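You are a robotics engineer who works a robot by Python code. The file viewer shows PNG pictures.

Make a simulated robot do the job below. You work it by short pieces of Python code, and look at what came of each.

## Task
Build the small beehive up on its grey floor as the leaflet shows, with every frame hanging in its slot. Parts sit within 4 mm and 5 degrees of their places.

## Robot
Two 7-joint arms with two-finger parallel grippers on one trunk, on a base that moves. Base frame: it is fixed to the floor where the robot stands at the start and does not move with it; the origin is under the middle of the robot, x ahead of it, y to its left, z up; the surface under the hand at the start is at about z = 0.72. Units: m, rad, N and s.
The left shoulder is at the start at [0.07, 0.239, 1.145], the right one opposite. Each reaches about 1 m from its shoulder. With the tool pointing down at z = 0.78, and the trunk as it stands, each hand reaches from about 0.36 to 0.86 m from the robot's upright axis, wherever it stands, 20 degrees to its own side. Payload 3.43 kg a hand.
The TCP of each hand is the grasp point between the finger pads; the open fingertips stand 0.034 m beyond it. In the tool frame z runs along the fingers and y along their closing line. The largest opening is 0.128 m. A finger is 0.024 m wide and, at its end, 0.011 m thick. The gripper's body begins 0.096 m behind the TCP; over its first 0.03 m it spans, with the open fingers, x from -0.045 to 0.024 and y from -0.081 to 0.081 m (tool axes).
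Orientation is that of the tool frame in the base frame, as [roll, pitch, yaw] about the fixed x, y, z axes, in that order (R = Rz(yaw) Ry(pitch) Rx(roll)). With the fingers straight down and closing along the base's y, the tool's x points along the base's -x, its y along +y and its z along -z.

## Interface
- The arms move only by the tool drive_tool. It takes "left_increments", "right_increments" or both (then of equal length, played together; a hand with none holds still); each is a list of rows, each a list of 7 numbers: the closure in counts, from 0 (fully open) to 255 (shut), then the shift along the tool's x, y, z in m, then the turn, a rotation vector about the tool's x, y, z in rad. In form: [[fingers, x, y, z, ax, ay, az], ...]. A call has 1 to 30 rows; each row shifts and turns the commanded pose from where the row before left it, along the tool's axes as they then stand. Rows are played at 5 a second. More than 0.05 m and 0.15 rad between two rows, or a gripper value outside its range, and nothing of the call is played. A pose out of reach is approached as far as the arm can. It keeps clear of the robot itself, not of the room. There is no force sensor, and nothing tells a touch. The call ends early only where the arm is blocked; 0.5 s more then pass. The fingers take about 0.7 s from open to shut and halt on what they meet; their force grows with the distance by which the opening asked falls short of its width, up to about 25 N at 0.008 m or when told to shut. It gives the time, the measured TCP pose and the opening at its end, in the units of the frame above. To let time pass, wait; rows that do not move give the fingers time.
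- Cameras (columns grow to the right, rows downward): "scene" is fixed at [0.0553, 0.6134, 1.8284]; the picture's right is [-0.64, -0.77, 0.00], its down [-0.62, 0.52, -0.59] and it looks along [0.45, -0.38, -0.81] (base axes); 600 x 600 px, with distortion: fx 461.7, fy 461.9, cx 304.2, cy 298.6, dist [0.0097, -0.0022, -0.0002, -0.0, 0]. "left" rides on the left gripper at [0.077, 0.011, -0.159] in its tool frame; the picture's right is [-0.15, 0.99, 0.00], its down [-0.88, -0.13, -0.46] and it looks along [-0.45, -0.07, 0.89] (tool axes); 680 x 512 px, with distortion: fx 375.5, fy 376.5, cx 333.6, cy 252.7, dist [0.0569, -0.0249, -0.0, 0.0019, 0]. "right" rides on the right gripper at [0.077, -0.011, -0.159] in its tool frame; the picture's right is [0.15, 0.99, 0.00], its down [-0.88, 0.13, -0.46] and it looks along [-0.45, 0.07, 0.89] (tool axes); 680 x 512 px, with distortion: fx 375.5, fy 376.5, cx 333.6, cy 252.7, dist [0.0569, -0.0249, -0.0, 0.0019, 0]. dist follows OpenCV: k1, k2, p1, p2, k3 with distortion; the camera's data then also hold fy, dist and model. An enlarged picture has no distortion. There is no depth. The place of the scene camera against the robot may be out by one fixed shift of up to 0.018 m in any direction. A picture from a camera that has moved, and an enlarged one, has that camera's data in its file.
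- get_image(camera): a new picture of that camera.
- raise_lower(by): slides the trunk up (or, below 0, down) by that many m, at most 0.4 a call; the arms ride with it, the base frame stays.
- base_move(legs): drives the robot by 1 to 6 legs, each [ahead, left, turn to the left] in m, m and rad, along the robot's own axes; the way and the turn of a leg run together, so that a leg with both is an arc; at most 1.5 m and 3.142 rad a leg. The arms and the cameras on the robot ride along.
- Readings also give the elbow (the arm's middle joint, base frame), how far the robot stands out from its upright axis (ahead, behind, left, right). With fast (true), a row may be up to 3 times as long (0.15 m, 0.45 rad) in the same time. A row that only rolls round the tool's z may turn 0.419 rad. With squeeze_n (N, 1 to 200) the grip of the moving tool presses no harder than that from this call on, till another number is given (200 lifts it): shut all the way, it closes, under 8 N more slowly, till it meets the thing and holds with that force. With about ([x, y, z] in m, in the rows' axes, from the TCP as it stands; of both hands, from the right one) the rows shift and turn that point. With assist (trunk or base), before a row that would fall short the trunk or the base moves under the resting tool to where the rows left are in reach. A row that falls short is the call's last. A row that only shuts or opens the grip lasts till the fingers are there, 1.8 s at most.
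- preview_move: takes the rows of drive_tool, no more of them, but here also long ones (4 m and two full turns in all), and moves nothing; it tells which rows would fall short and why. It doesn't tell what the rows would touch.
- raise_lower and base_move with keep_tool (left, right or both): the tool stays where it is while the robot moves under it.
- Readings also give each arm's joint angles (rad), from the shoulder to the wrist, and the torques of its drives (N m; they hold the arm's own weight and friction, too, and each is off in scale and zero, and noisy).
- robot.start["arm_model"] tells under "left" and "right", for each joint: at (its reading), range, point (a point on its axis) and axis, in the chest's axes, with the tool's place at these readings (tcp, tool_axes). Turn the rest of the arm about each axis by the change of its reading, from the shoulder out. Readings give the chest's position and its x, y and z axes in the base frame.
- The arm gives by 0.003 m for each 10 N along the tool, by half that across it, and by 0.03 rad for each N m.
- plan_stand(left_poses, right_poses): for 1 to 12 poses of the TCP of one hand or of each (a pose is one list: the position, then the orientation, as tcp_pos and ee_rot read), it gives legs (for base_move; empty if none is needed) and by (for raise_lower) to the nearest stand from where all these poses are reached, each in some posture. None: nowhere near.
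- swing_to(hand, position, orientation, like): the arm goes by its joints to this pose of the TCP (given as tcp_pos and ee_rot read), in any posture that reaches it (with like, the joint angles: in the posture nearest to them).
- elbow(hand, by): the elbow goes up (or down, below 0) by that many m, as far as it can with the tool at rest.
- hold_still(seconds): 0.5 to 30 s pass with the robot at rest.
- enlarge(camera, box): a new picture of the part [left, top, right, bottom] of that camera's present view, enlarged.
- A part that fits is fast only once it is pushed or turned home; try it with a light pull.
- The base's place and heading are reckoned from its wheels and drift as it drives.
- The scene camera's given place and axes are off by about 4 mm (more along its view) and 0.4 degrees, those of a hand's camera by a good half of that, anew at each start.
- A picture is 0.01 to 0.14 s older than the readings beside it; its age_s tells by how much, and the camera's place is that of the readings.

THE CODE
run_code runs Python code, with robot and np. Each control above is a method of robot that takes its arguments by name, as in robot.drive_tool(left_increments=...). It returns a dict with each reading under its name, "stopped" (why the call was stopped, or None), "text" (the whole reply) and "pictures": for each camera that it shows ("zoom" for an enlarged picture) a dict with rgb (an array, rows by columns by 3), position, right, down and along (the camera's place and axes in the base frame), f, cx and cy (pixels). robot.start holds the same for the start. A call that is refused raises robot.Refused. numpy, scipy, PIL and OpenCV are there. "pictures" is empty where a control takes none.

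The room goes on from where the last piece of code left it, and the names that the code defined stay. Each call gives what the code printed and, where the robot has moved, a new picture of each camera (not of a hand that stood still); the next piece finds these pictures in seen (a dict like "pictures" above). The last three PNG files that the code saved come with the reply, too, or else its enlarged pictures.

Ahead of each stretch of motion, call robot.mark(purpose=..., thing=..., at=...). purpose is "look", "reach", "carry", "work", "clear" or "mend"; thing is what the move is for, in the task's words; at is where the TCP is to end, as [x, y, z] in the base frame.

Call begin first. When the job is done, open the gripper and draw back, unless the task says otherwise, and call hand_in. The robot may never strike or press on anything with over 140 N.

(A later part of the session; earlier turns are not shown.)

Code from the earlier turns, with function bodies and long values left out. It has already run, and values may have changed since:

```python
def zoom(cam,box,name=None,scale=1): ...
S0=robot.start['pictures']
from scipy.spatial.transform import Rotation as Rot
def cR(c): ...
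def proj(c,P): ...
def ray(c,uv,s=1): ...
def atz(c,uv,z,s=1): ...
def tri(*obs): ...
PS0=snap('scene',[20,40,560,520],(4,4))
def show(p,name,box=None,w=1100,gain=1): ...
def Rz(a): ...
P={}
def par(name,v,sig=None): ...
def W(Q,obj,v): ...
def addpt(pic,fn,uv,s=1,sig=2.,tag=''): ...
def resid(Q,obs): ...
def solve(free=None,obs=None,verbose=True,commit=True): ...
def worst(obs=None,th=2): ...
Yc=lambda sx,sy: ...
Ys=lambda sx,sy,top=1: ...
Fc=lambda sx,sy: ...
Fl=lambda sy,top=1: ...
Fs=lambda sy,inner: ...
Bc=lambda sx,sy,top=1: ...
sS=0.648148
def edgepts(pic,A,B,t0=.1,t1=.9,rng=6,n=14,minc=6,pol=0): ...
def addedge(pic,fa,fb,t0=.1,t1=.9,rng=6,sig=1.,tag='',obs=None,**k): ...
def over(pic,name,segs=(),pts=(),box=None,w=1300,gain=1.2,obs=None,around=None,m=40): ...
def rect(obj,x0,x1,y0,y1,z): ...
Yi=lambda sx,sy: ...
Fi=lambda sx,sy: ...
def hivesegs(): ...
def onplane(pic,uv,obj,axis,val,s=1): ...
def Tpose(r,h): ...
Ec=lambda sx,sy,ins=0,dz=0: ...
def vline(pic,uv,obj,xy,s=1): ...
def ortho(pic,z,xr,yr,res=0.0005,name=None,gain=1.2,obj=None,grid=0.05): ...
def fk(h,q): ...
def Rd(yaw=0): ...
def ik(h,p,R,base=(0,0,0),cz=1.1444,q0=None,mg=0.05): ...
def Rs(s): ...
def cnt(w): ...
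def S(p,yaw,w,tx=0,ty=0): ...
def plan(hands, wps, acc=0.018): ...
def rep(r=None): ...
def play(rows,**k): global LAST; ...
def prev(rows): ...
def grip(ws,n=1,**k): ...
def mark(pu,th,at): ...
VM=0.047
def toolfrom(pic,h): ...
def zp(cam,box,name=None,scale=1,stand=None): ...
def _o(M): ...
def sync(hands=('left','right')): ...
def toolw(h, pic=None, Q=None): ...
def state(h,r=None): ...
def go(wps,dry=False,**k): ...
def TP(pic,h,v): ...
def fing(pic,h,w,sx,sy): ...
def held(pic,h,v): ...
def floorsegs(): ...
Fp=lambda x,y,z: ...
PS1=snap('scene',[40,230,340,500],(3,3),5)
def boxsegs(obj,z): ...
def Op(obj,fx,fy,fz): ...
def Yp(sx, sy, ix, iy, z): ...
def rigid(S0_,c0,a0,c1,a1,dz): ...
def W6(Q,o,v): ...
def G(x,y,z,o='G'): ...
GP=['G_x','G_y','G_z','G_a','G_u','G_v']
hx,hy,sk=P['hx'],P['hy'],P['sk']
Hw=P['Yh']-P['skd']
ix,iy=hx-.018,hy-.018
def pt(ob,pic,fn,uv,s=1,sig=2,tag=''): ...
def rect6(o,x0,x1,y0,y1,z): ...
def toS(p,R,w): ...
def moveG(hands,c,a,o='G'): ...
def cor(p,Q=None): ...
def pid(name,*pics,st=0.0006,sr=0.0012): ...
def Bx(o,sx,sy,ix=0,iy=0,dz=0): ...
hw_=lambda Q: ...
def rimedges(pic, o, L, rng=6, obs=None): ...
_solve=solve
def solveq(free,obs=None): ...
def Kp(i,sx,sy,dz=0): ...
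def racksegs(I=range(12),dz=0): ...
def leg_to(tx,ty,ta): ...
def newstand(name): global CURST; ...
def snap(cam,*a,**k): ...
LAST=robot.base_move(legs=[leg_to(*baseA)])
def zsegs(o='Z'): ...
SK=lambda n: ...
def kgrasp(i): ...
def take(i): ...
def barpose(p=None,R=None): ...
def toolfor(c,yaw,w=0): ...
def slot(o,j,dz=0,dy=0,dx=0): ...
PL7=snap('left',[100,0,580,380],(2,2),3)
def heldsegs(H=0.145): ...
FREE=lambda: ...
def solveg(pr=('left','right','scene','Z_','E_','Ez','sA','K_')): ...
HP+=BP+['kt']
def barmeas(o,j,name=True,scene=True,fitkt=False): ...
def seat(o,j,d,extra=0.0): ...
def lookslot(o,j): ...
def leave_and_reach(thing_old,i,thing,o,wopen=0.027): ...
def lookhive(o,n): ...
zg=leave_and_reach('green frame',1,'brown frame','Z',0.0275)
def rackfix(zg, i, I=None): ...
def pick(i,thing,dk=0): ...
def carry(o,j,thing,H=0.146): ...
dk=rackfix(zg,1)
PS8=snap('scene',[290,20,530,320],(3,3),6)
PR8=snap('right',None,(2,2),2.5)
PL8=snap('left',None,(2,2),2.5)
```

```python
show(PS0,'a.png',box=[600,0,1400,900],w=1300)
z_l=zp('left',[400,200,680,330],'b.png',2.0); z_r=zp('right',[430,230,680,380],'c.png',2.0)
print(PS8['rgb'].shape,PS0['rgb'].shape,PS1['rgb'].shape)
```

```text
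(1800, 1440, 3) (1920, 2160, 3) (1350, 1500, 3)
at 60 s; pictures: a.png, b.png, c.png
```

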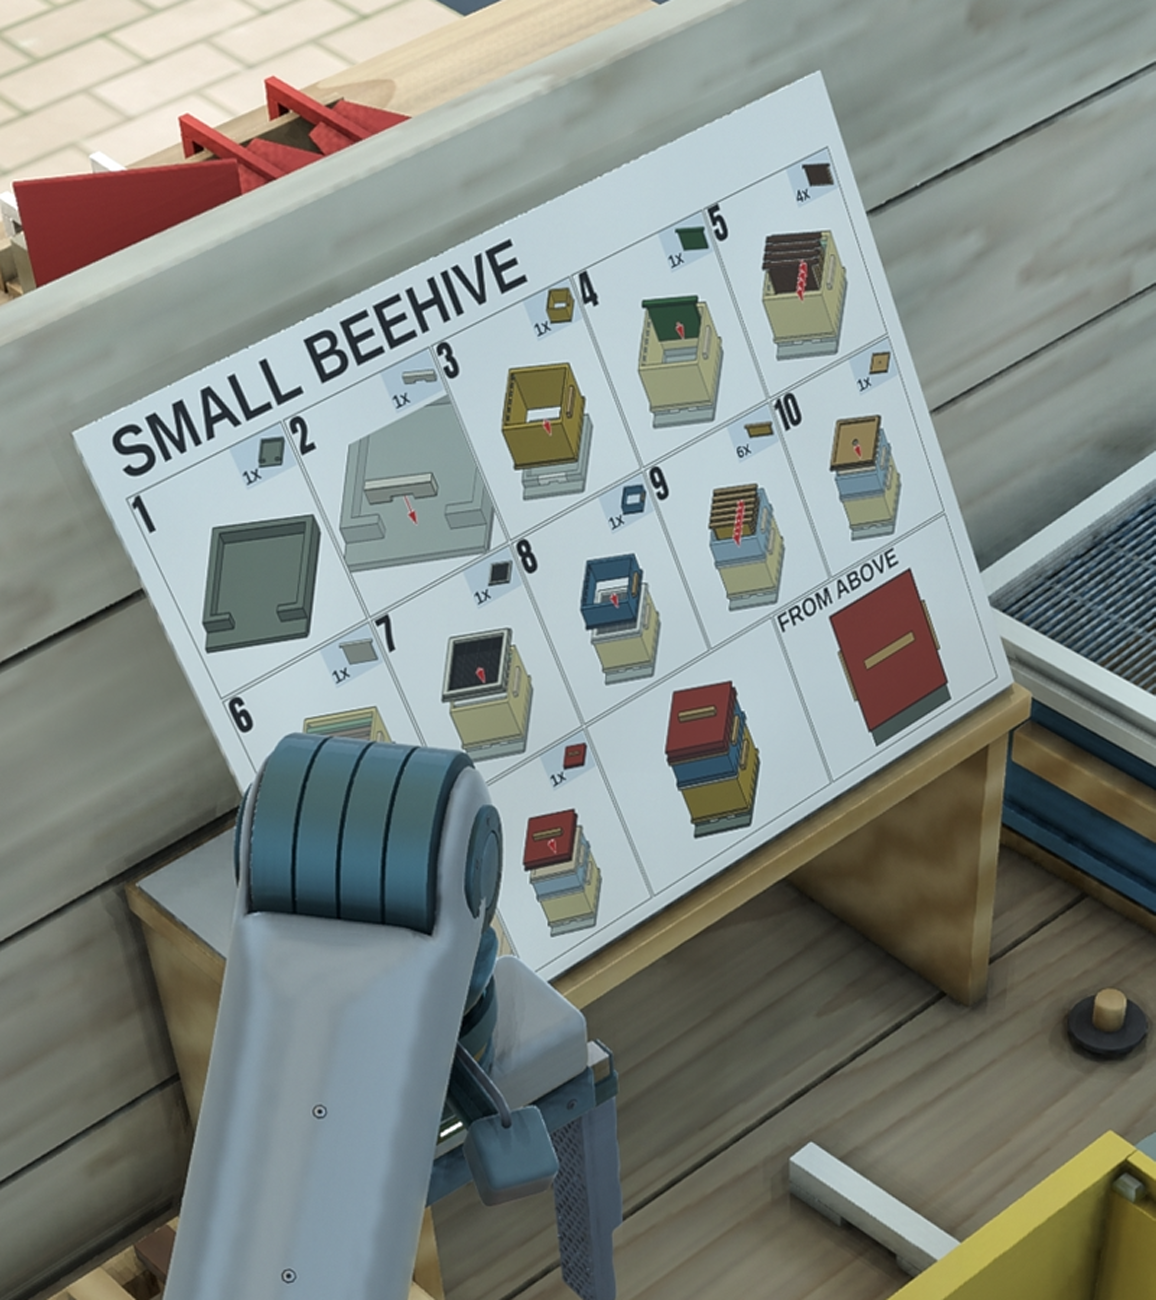

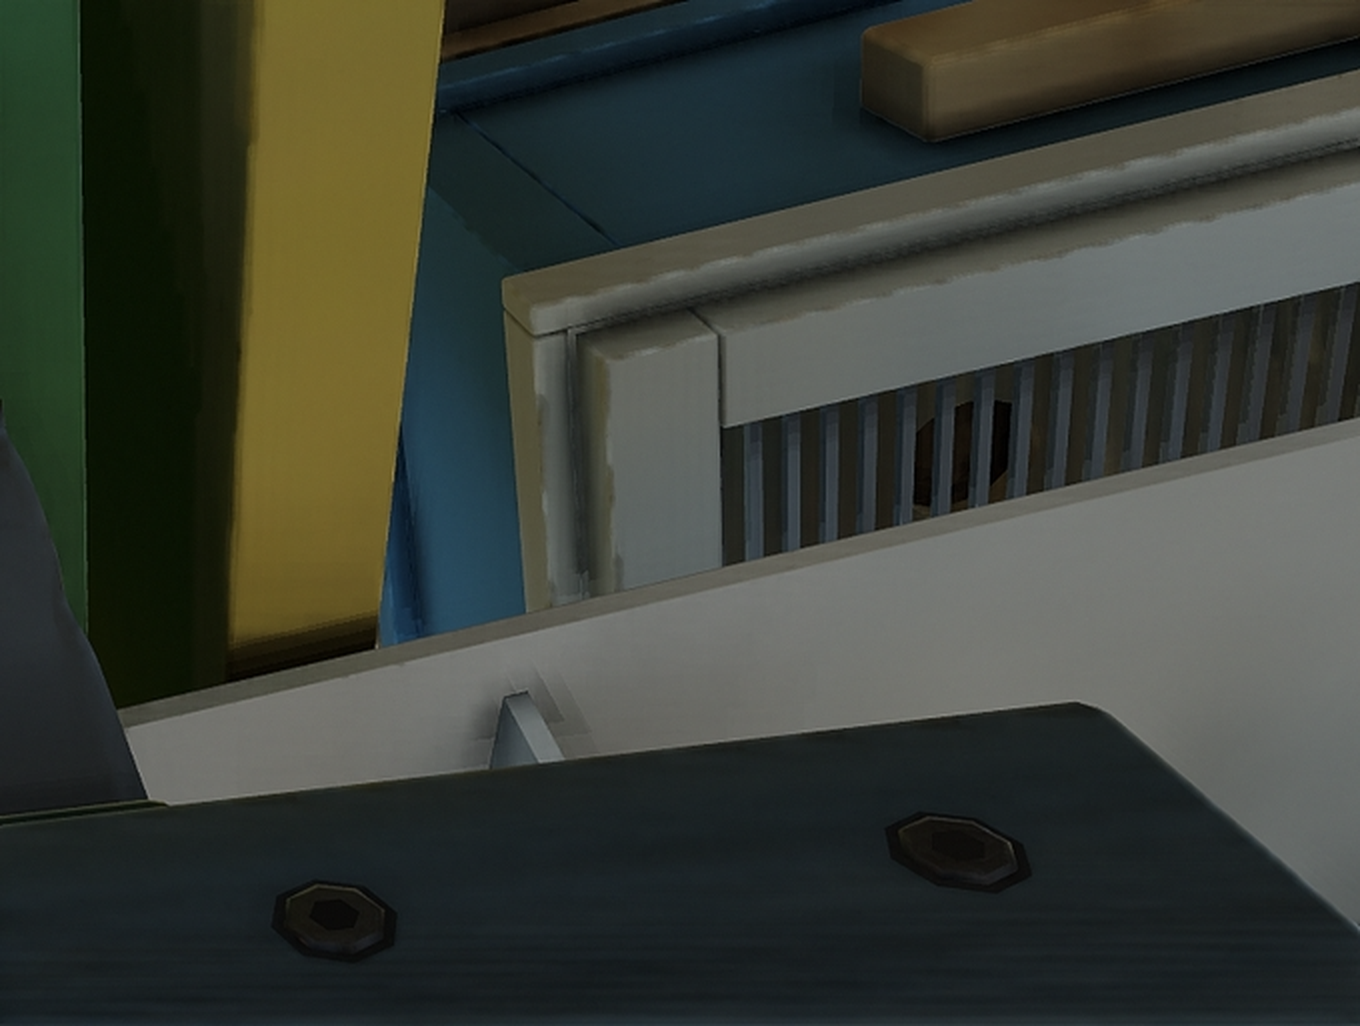

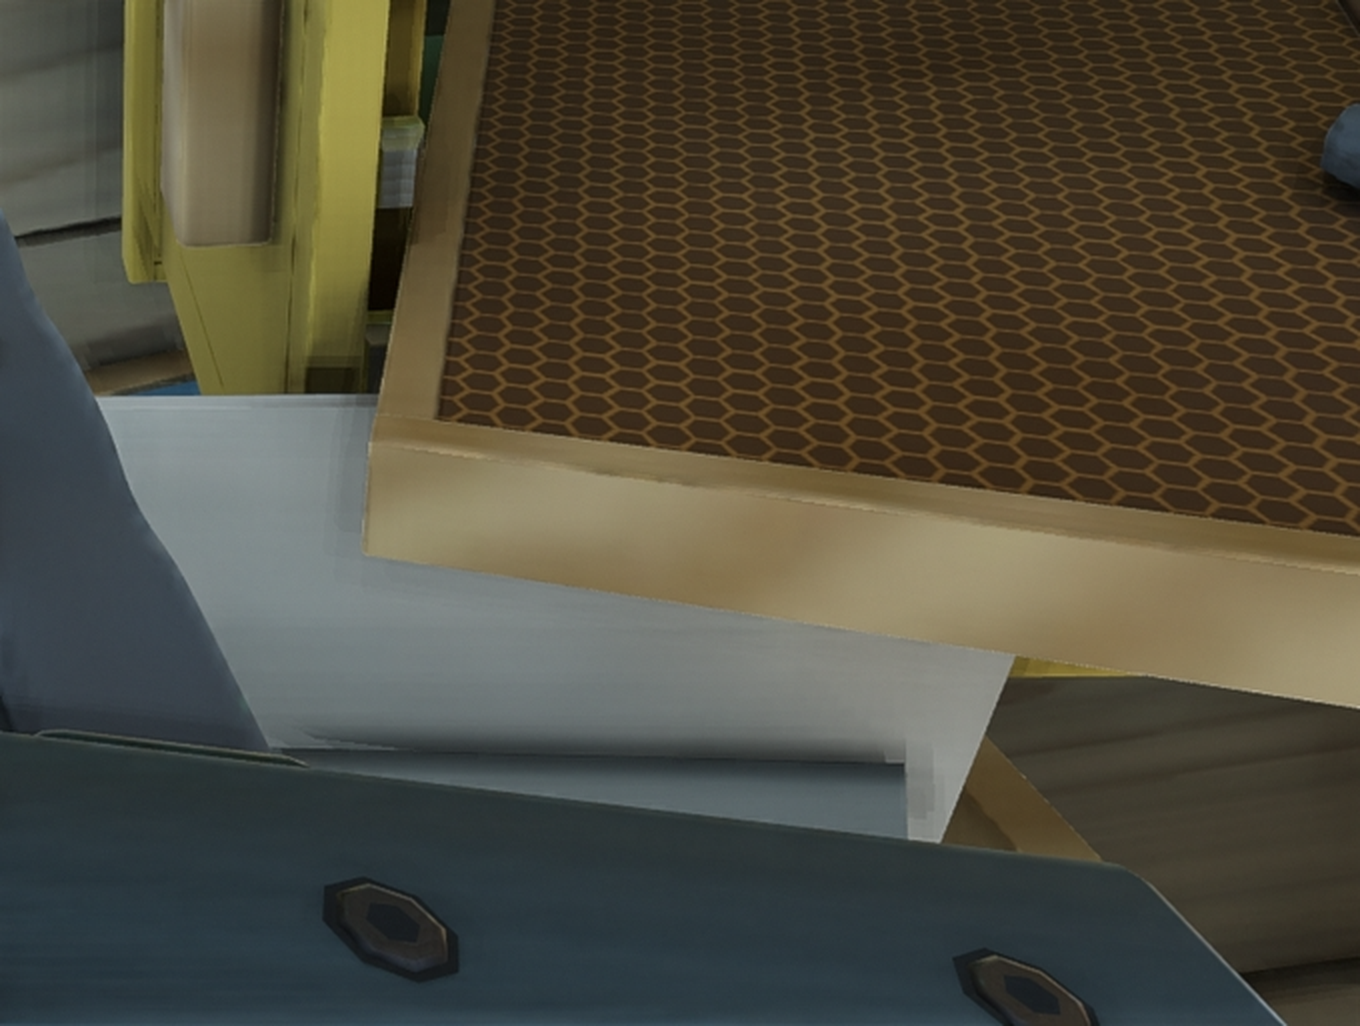

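```python
z_a=zp('scene',[365,110,485,210],'a.png',2.2); z_b=zp('scene',[180,110,350,270],'b.png',2.2); show(PS1,'c.png',w=1200)
```

```text
at 60 s; pictures: a.png, b.png, c.png
```

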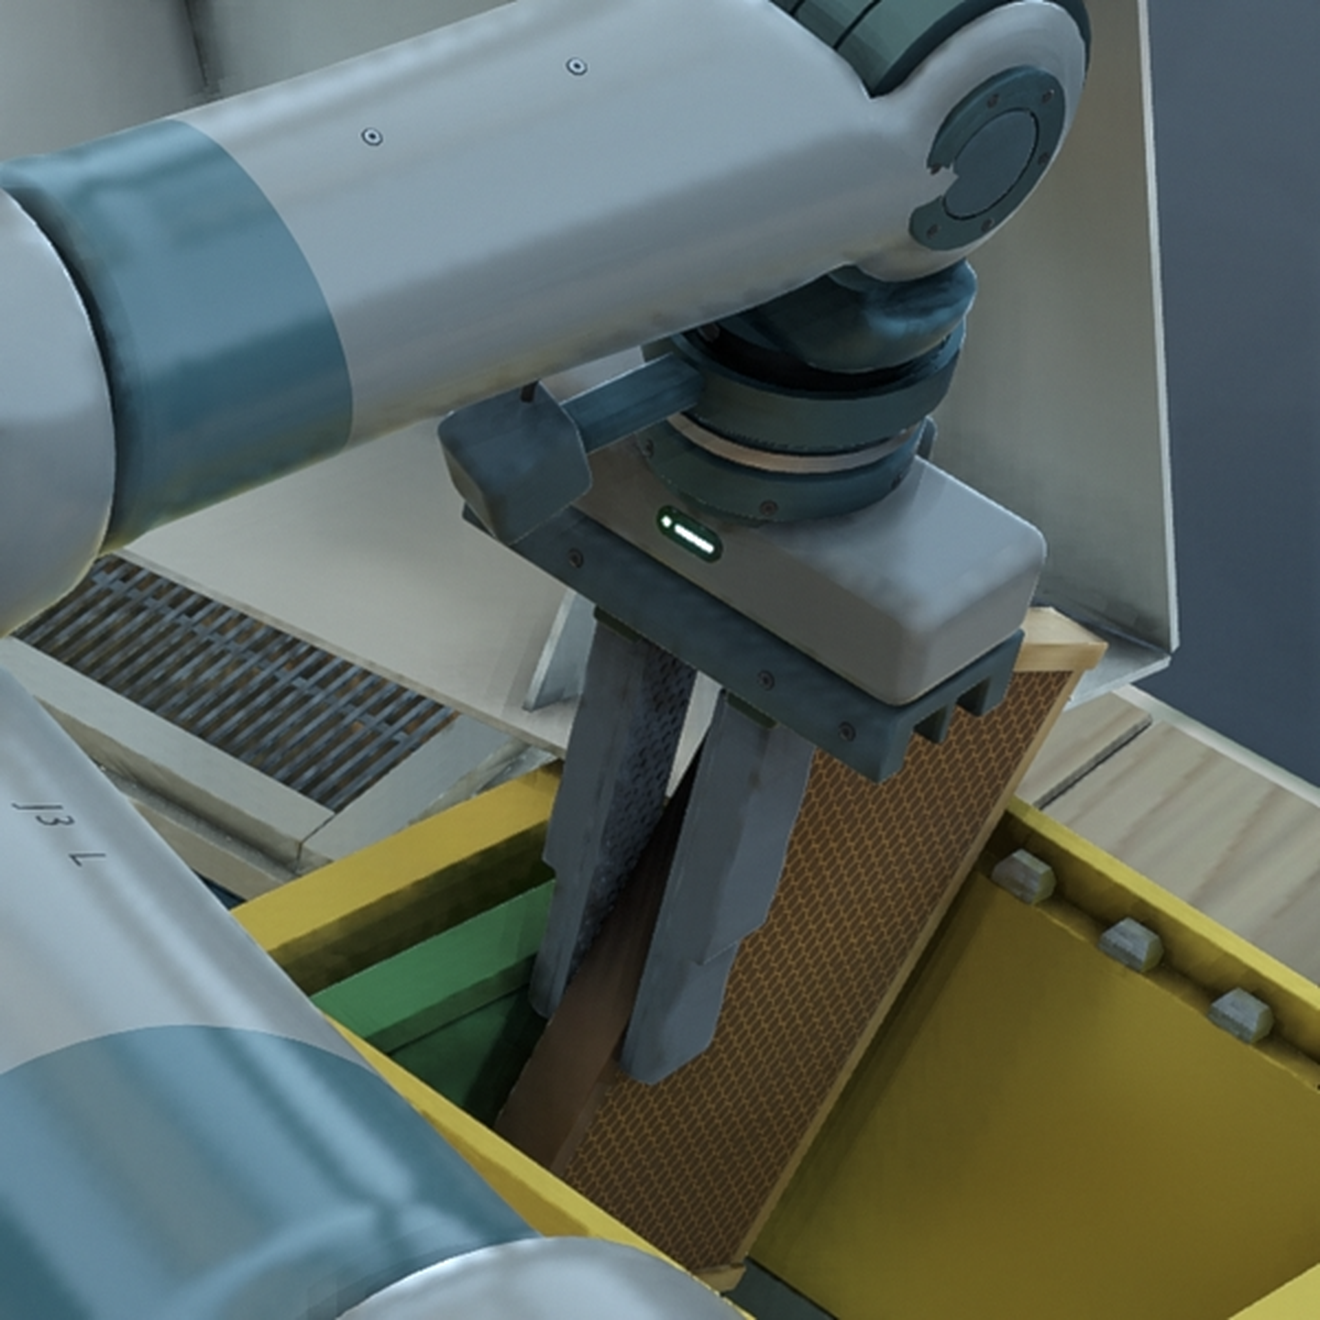

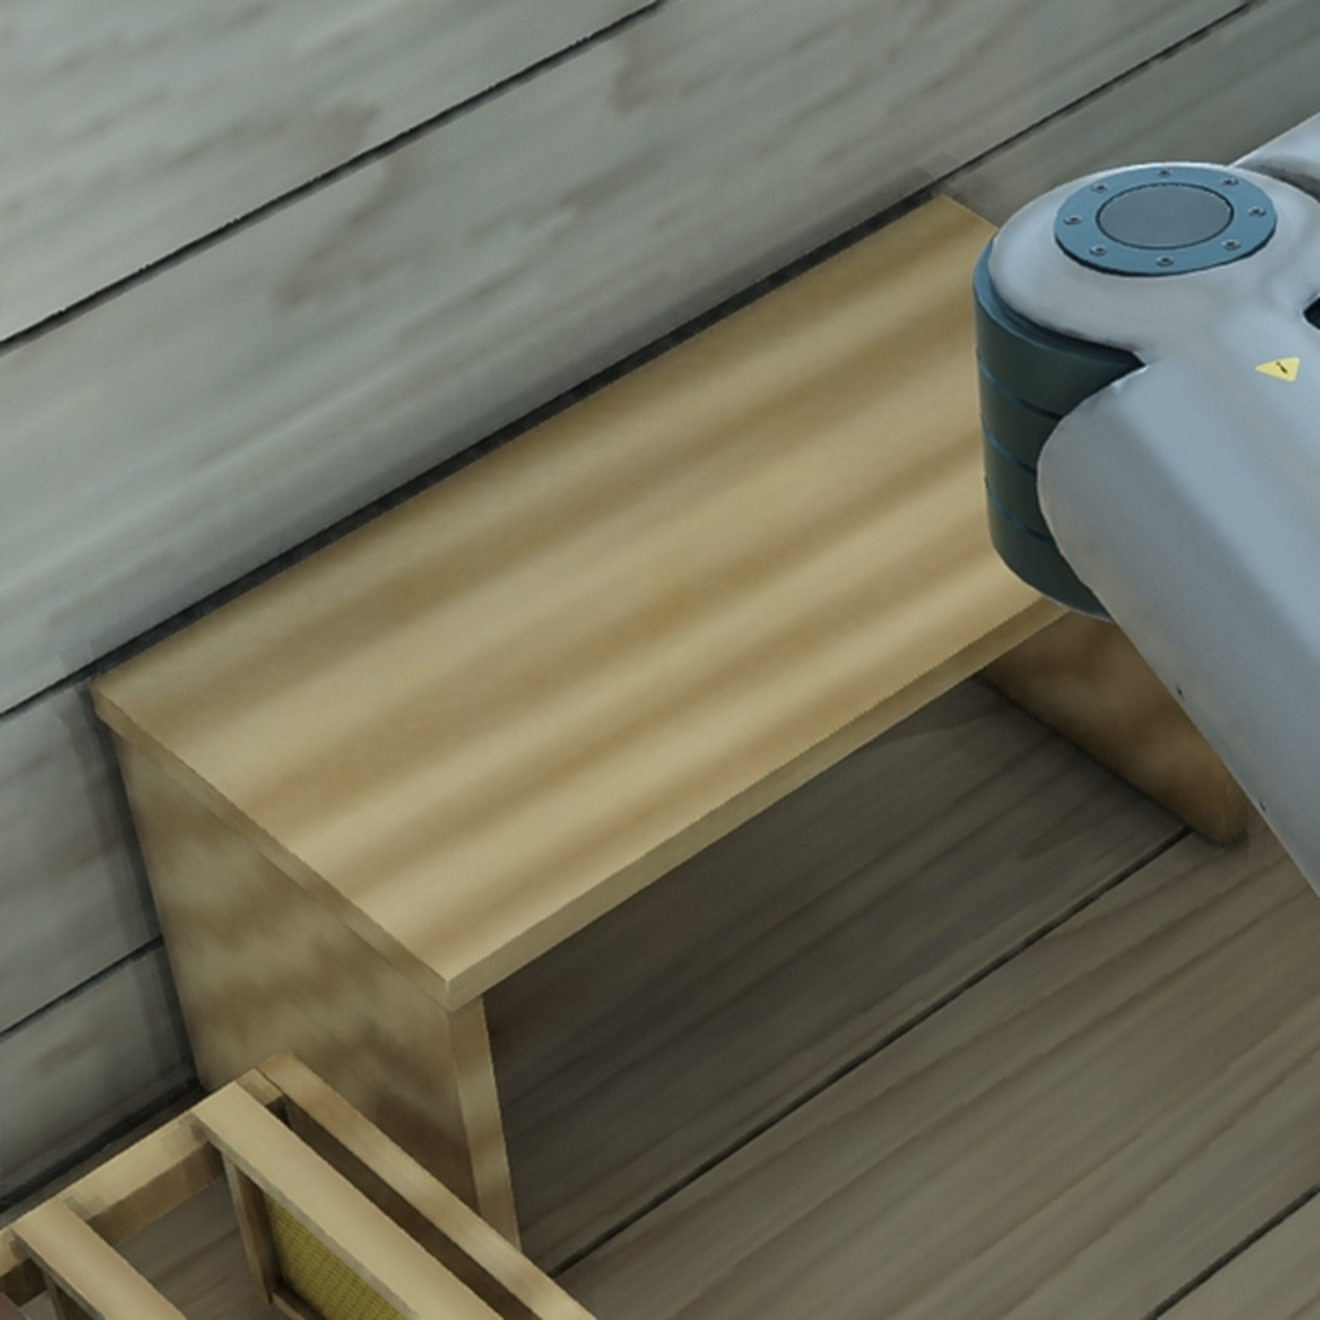

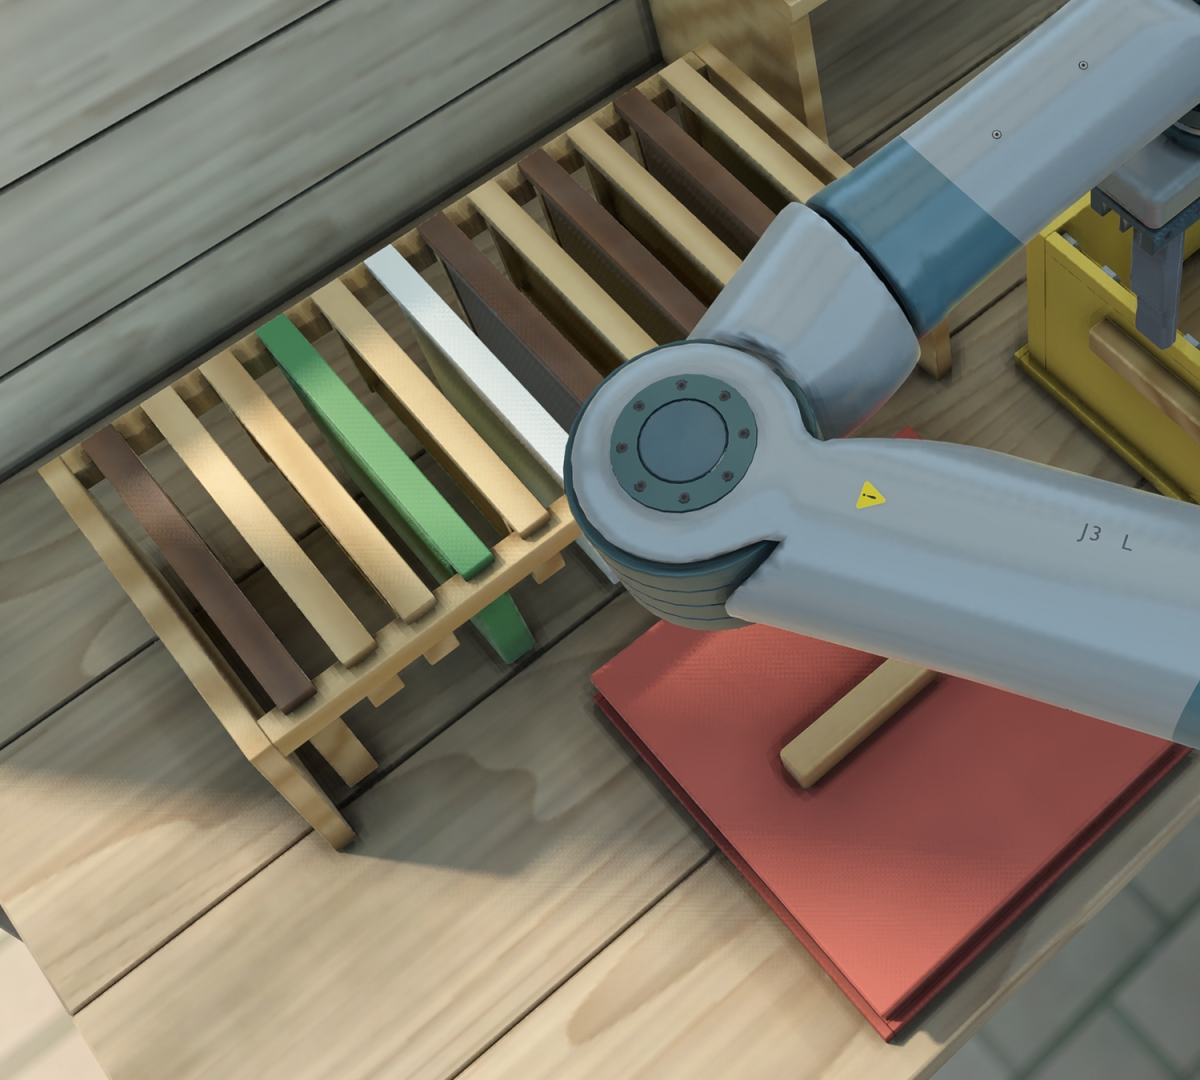

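```python
def crop(pic,box,w):
    s=w/max(box[2]-box[0],box[3]-box[1]); v=dict(pic); v.update(f=pic['f']*s,cx=(pic['cx']-box[0]+.5)*s-.5,cy=(pic['cy']-box[1]+.5)*s-.5); return v
c0_=crop(PS0,[600,0,1400,900],1300)
zleaf=dict(S0['scene'],cam='scene')
LP=dict(Sh_x=.84,Sh_y=-.02,Sh_z=.92,Sh_a=0,shw=.23,shd=.2,lw=.22,lb=.31,lphi=.45,ld=.19,lgy=.14,lgh=.2,lgd=.17,L0_x=.845,L0_y=-.02,L0_a=0,L1_x=.8,L1_y=-.55,L1_z=.9,L1_a=1.3,L1_u=0,L1_v=.2)
for k,v in LP.items(): par(k,v)
HP+=list(LP)
def lloc(Q,n,sy):
    up=np.array([np.sin(Q['lphi']),0,np.cos(Q['lphi'])])
    return {'top':up*Q['lb']+[0,sy*Q['lw'],0],'bot':np.array([0,sy*Q['lw'],0]),'rear':np.array([Q['ld'],sy*Q['lw'],0]),'gtop':up*Q['lgh']+[0.004,sy*Q['lgy'],0],'gtip':np.array([Q['lgd'],sy*Q['lgy'],0]),'gin':np.array([0.004,sy*Q['lgy'],0])}[n]
L0=lambda n,sy:(lambda Q:W(Q,'L0',lloc(Q,n,sy)+[0,0,Q['Sh_z']+0.004]))
L1f=lambda n,sy:(lambda Q:W6(Q,'L1',lloc(Q,n,sy)))
Sh=lambda x,sy:(lambda Q:W(Q,'Sh',[x*Q['shd'],sy*Q['shw'],Q['Sh_z']]))
def ln(ob,pic,fa,fb,uvs,s=1,sig=2,tag=''): ob.append((pic,'l',(lambda Q:[fa(Q),fb(Q)]),(np.array(uvs,float)+.5)/s-.5,sig/s,tag))
LO=[]; s8=1500/1800
pt(LO,z_b,Sh(0,1),(447,980),2.2,3);pt(LO,z_b,Sh(1,1),(93,683),2.2,3);pt(LO,z_b,Sh(1,-1),(944,193),2.2,3);pt(LO,c0_,Sh(0,-1),(1030,692),1,3)
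pt(LO,PL7,Sh(0,-1),(1283,112),1300/max(PL7['rgb'].shape[:2]),4,'shelf L')
pt(LO,c0_,L0('top',1),(76,431));pt(LO,c0_,L0('top',-1),(819,70));pt(LO,c0_,L0('bot',-1),(1014,684));pt(LO,c0_,L0('rear',1),(138,882),1,4);pt(LO,zleaf,L0('bot',1),(244.1,227.6),1,.6)
# now: local +y end is the one near the robot
pt(LO,PS8,L1f('top',-1),(299,105),s8,2,'t-');pt(LO,PS8,L1f('top',1),(888,277),s8,2,'t+');pt(LO,z_a,L1f('bot',1),(1176,652),2.2,4,'b+')
pt(LO,PS8,L1f('gtop',-1),(418,235),s8,4,'gtop');pt(LO,z_a,L1f('gtip',1),(529,709),2.2,5,'gtip s');pt(LO,z_l,L1f('gtip',1),(515,712),2.0,12,'gtip l');pt(LO,z_r,L1f('gtip',1),(905,765),2.0,6,'gtip r')
ln(LO,z_a,L1f('rear',1),L1f('rear',-1),[(130,555),(560,755)],2.2,3,'rear s');ln(LO,z_l,L1f('rear',1),L1f('rear',-1),[(130,727),(1358,434)],2,4,'rear l');ln(LO,z_r,L1f('rear',1),L1f('rear',-1),[(1016,657),(942,840)],2,4,'rear r')
ln(LO,z_r,L1f('rear',1),L1f('bot',1),[(100,408),(375,404)],2,4,'end r');ln(LO,z_r,L1f('gtip',1),L1f('gin',1),[(280,749),(900,764)],2,4,'gus r');ln(LO,z_a,L1f('rear',1),L1f('bot',1),[(1072,698),(1165,655)],2.2,4,'end s')
par('Sh_a',0,0.01)
solveq(list(LP),LO); worst(LO)
def leafsegs(f):
    g=lambda n,s:f(n,s)(P); S_=[]
    for s in(1,-1): S_+=[(g('top',s),g('bot',s)),(g('bot',s),g('rear',s)),(g('gtop',s),g('gtip',s)),(g('gtip',s),g('gin',s)),(g('gin',s),g('gtop',s))]
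    return S_+[(g(n,1),g(n,-1)) for n in('top','bot','rear')]
for n in('top','bot','rear'): print(n,'old',L0(n,1)(P),L0(n,-1)(P),'now',L1f(n,1)(P),L1f(n,-1)(P))
# tipped box
ob=[]; s=1500/PR8['rgb'].shape[1]
for k,v in zip(GP,[P['Z_x'],P['Z_y']-.025,P['Z_z']+.02,0,.17,0]): par(k,v)
pt(ob,PS8,G(-hx,-hy,0),(1098,930),s8);pt(ob,PS8,G(-hx,hy,0),(829,1121),s8,6);pt(ob,PR8,G(-hx,-hy,0),(1099,61),s);pt(ob,PR8,G(-ix,-hy+.009,0),(1122,124),s);pt(ob,PL8,G(ix,hy-.009,0),(1004,71),s,3);pt(ob,PL8,G(-ix,-iy,-Hw),(431,616),s,3)
ln(ob,z_l,G(hx,hy,0),G(hx,-hy,0),[(444,5),(381,600)],2,3);ln(ob,PL8,G(hx,hy-.009,0),G(-hx,hy-.009,0),[(20,235),(800,106)],s,3)
solveq(GP,ob); worst(ob)
over(PS8,'a.png',leafsegs(L1f)+leafsegs(L0)+rect6('G',-hx,hx,-hy,hy,0),w=1300,gain=1);
```

```text
rms 1.71 Sh_x=0.8245; Sh_y=-0.0161; Sh_z=0.9363; Sh_a=0.0525; shw=0.2139; shd=0.2080; lw=0.2090; lb=0.3030; lphi=0.5243; ld=0.1942; lgy=0.1261; lgh=0.2363; lgd=0.1839; L0_x=0.8329; L0_y=-0.0170; L0_a=0.0668; L1_x=0.8155; L1_y=-0.5293; L1_z=0.8911; L1_a=1.5825; L1_u=0.1910; L1_v=0.1522
left shelf L [ 2.6 -0.2]
scene  [-10.1   1. ]
scene rear s [-0.8 -2.3]
top old [0.9703 0.2017 1.2026] [ 0.9982 -0.2154  1.2026] now [ 0.6488 -0.4354  1.2056] [ 1.062  -0.4246  1.1436]
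bot old [0.819  0.1916 0.9403] [ 0.8468 -0.2255  0.9403] now [ 0.6089 -0.5347  0.9222] [ 1.0221 -0.5239  0.8601]
rear old [1.0128 0.2045 0.9403] [ 1.0407 -0.2125  0.9403] now [ 0.6094 -0.3441  0.9592] [ 1.0226 -0.3332  0.8972]
rms 1.14 G_x=0.5450; G_y=-0.3236; G_z=0.9409; G_a=-0.0033; G_u=0.1357; G_v=0.0072
scene  [ 0.2 -3.4]
at 60 s; pictures: a.png
```

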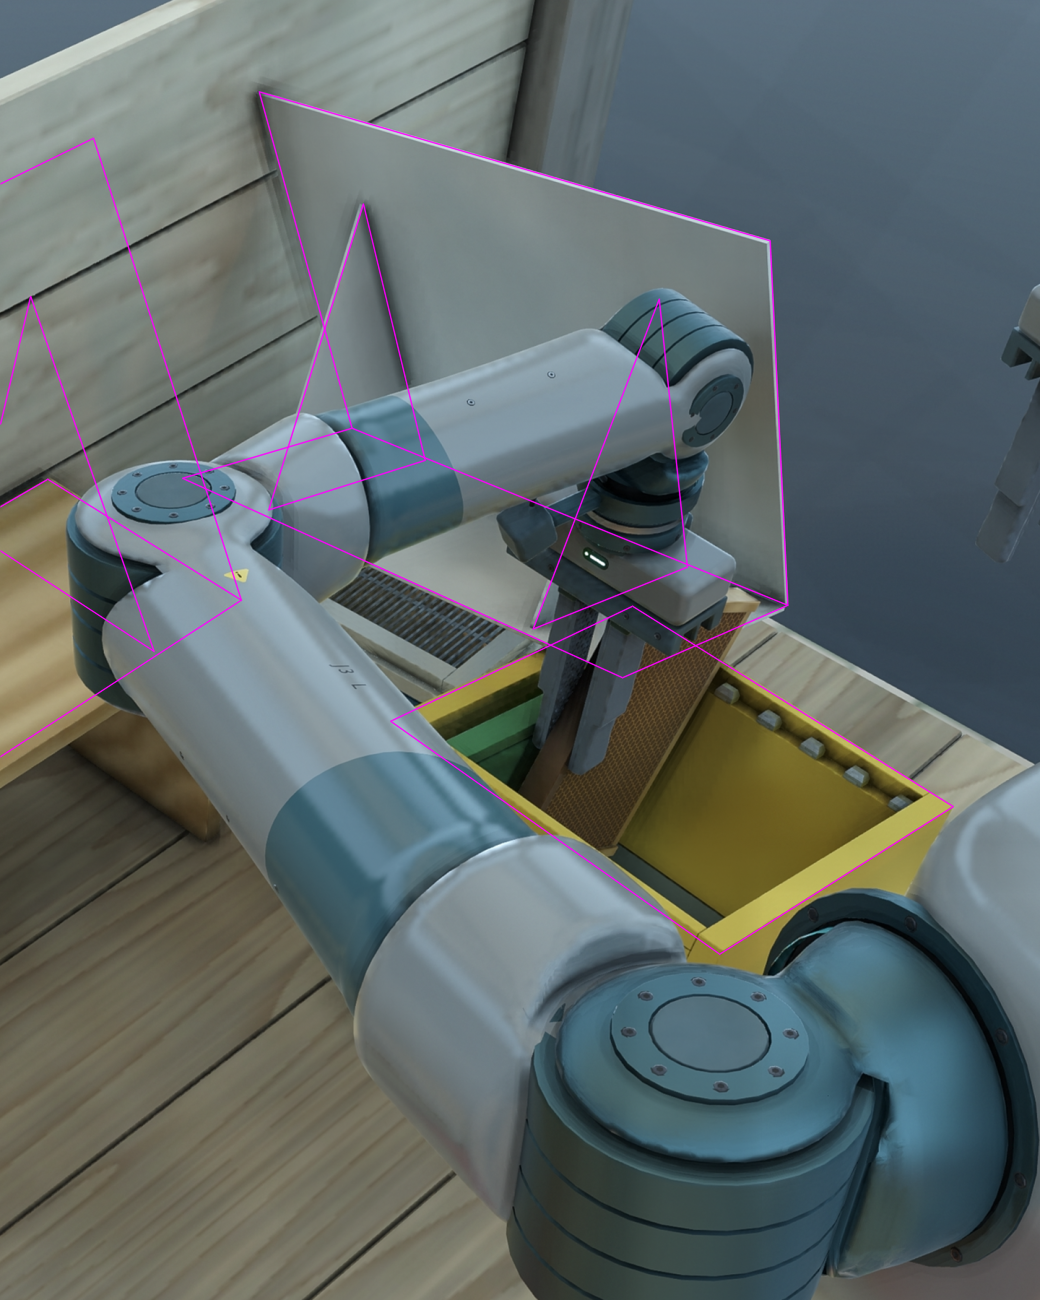

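```python
FP=['h_x','h_z','h_t']; HP+=FP+['fb','fh']
par('h_x',0);par('h_z',0.02);par('h_t',1.2);par('fb',0.103,0.002);par('fh',0.145,0.002)
def fin(pic,x,y,z):
    p,R=toolw('left',pic); g=lambda Q,v:v(Q) if callable(v) else v
    return lambda Q:p+R@(np.array([Q['h_x'],0,Q['h_z']])+Rot.from_rotvec([0,-Q['h_t'],0]).as_matrix()@np.array([g(Q,x),y,g(Q,z)]))
fb=lambda s:(lambda Q:s*Q['fb']); fh=lambda Q:Q['fh']; kl=P['kl']
ob=[]; s=1500/PR8['rgb'].shape[1]
pt(ob,PL8,fin(PL8,kl,-.01,0),(681,204),s);pt(ob,PL8,fin(PL8,kl,.01,0),(742,195),s)
pt(ob,z_r,fin(PL8,fb(-1),.01,fh),(363,554),2,4);pt(ob,z_r,fin(PL8,fb(-1),-.01,fh),(371,441),2,4);pt(ob,z_a,fin(PL8,fb(-1),-.01,fh),(1107,645),2.2,4);pt(ob,z_a,fin(PL8,fb(1),-.01,fh),(737,1289),2.2,6);pt(ob,PR8,fin(PL8,fb(1),-.01,fh),(1127,441),s,3)
solveq(FP+['fb','fh'],ob); worst(ob)
for n,v in dict(leftlug=(kl,0,0),rightlug=(-kl,0,0),lowcorner=(fb(1),0,fh),upcorner=(fb(-1),0,fh)).items(): print(n,fin(PL8,*v)(P))
o,d_=ray(cor(PS0),(300,190),sS); print('wall top',[o+d_*(x-o[0])/d_[0] for x in(1.0,1.02,1.04)])
s0=state('left'); t=S(s0[:3]+[-0.006,0.042,0.004],-np.pi/2,0)
mark('mend','brown frame',t); go([({'left':t},0.004,0)]); sync(['right']); print(LAST['left_joint torques'])
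```

```text
rms 0.45 h_x=0.0087; h_z=0.0203; h_t=1.1056; fb=0.0999; fh=0.1481
leftlug [ 0.6019 -0.2295  0.8447]
rightlug [ 0.6007 -0.331   1.0527]
lowcorner [ 0.602  -0.3696  0.794 ]
upcorner [ 0.6009 -0.4572  0.9735]
wall top [array([1.    , 0.2993, 1.2316]), array([1.02  , 0.2927, 1.219 ]), array([1.04  , 0.286 , 1.2065])]
11 rows left err [-1.8 -4.9 -2.5  5.4  9.6  1.7] w 0.0195
[28.45, -1.29, 10.27, 1.48, 0.24, -0.02, 0.04]
at 63 s; pictures: scene, left
```

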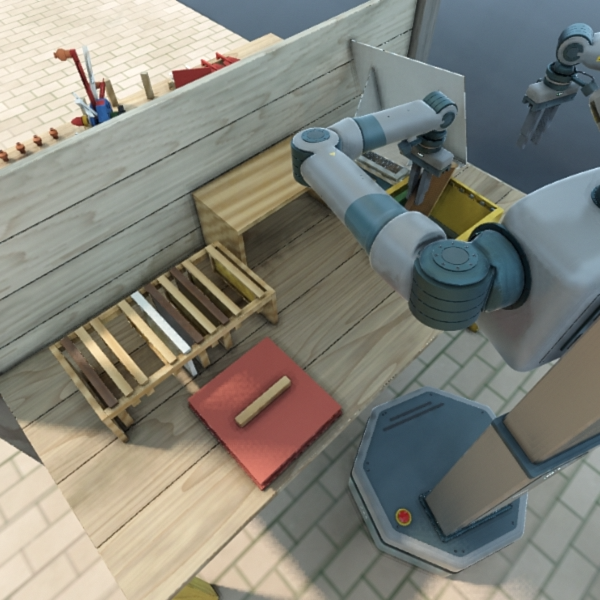

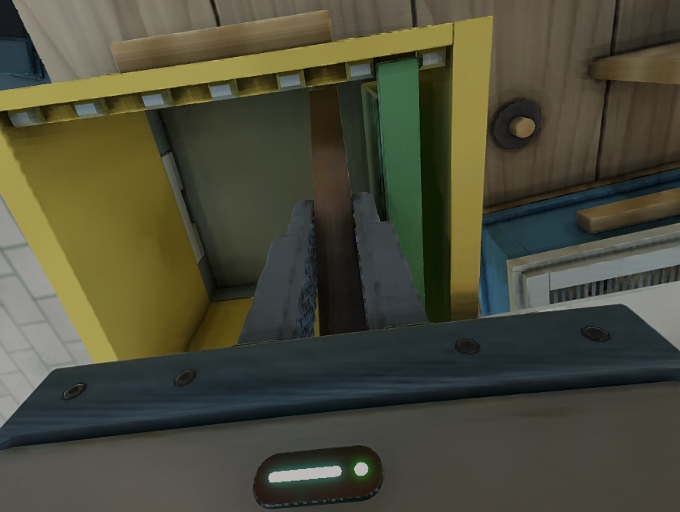

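```python
PS9=snap('scene',[330,20,530,260],(2,3),6); PR9=snap('right',[340,0,680,380],(2,2),3); PL9=snap('left',None,(2,2),2.5)
over(PS9,'a.png',zsegs()+leafsegs(L1f),w=1400,gain=1);over(PR9,'b.png',zsegs()+floorsegs(),w=1300);over(PL9,'c.png',zsegs(),w=1500);
```

```text
at 63 s; pictures: a.png, b.png, c.png
```

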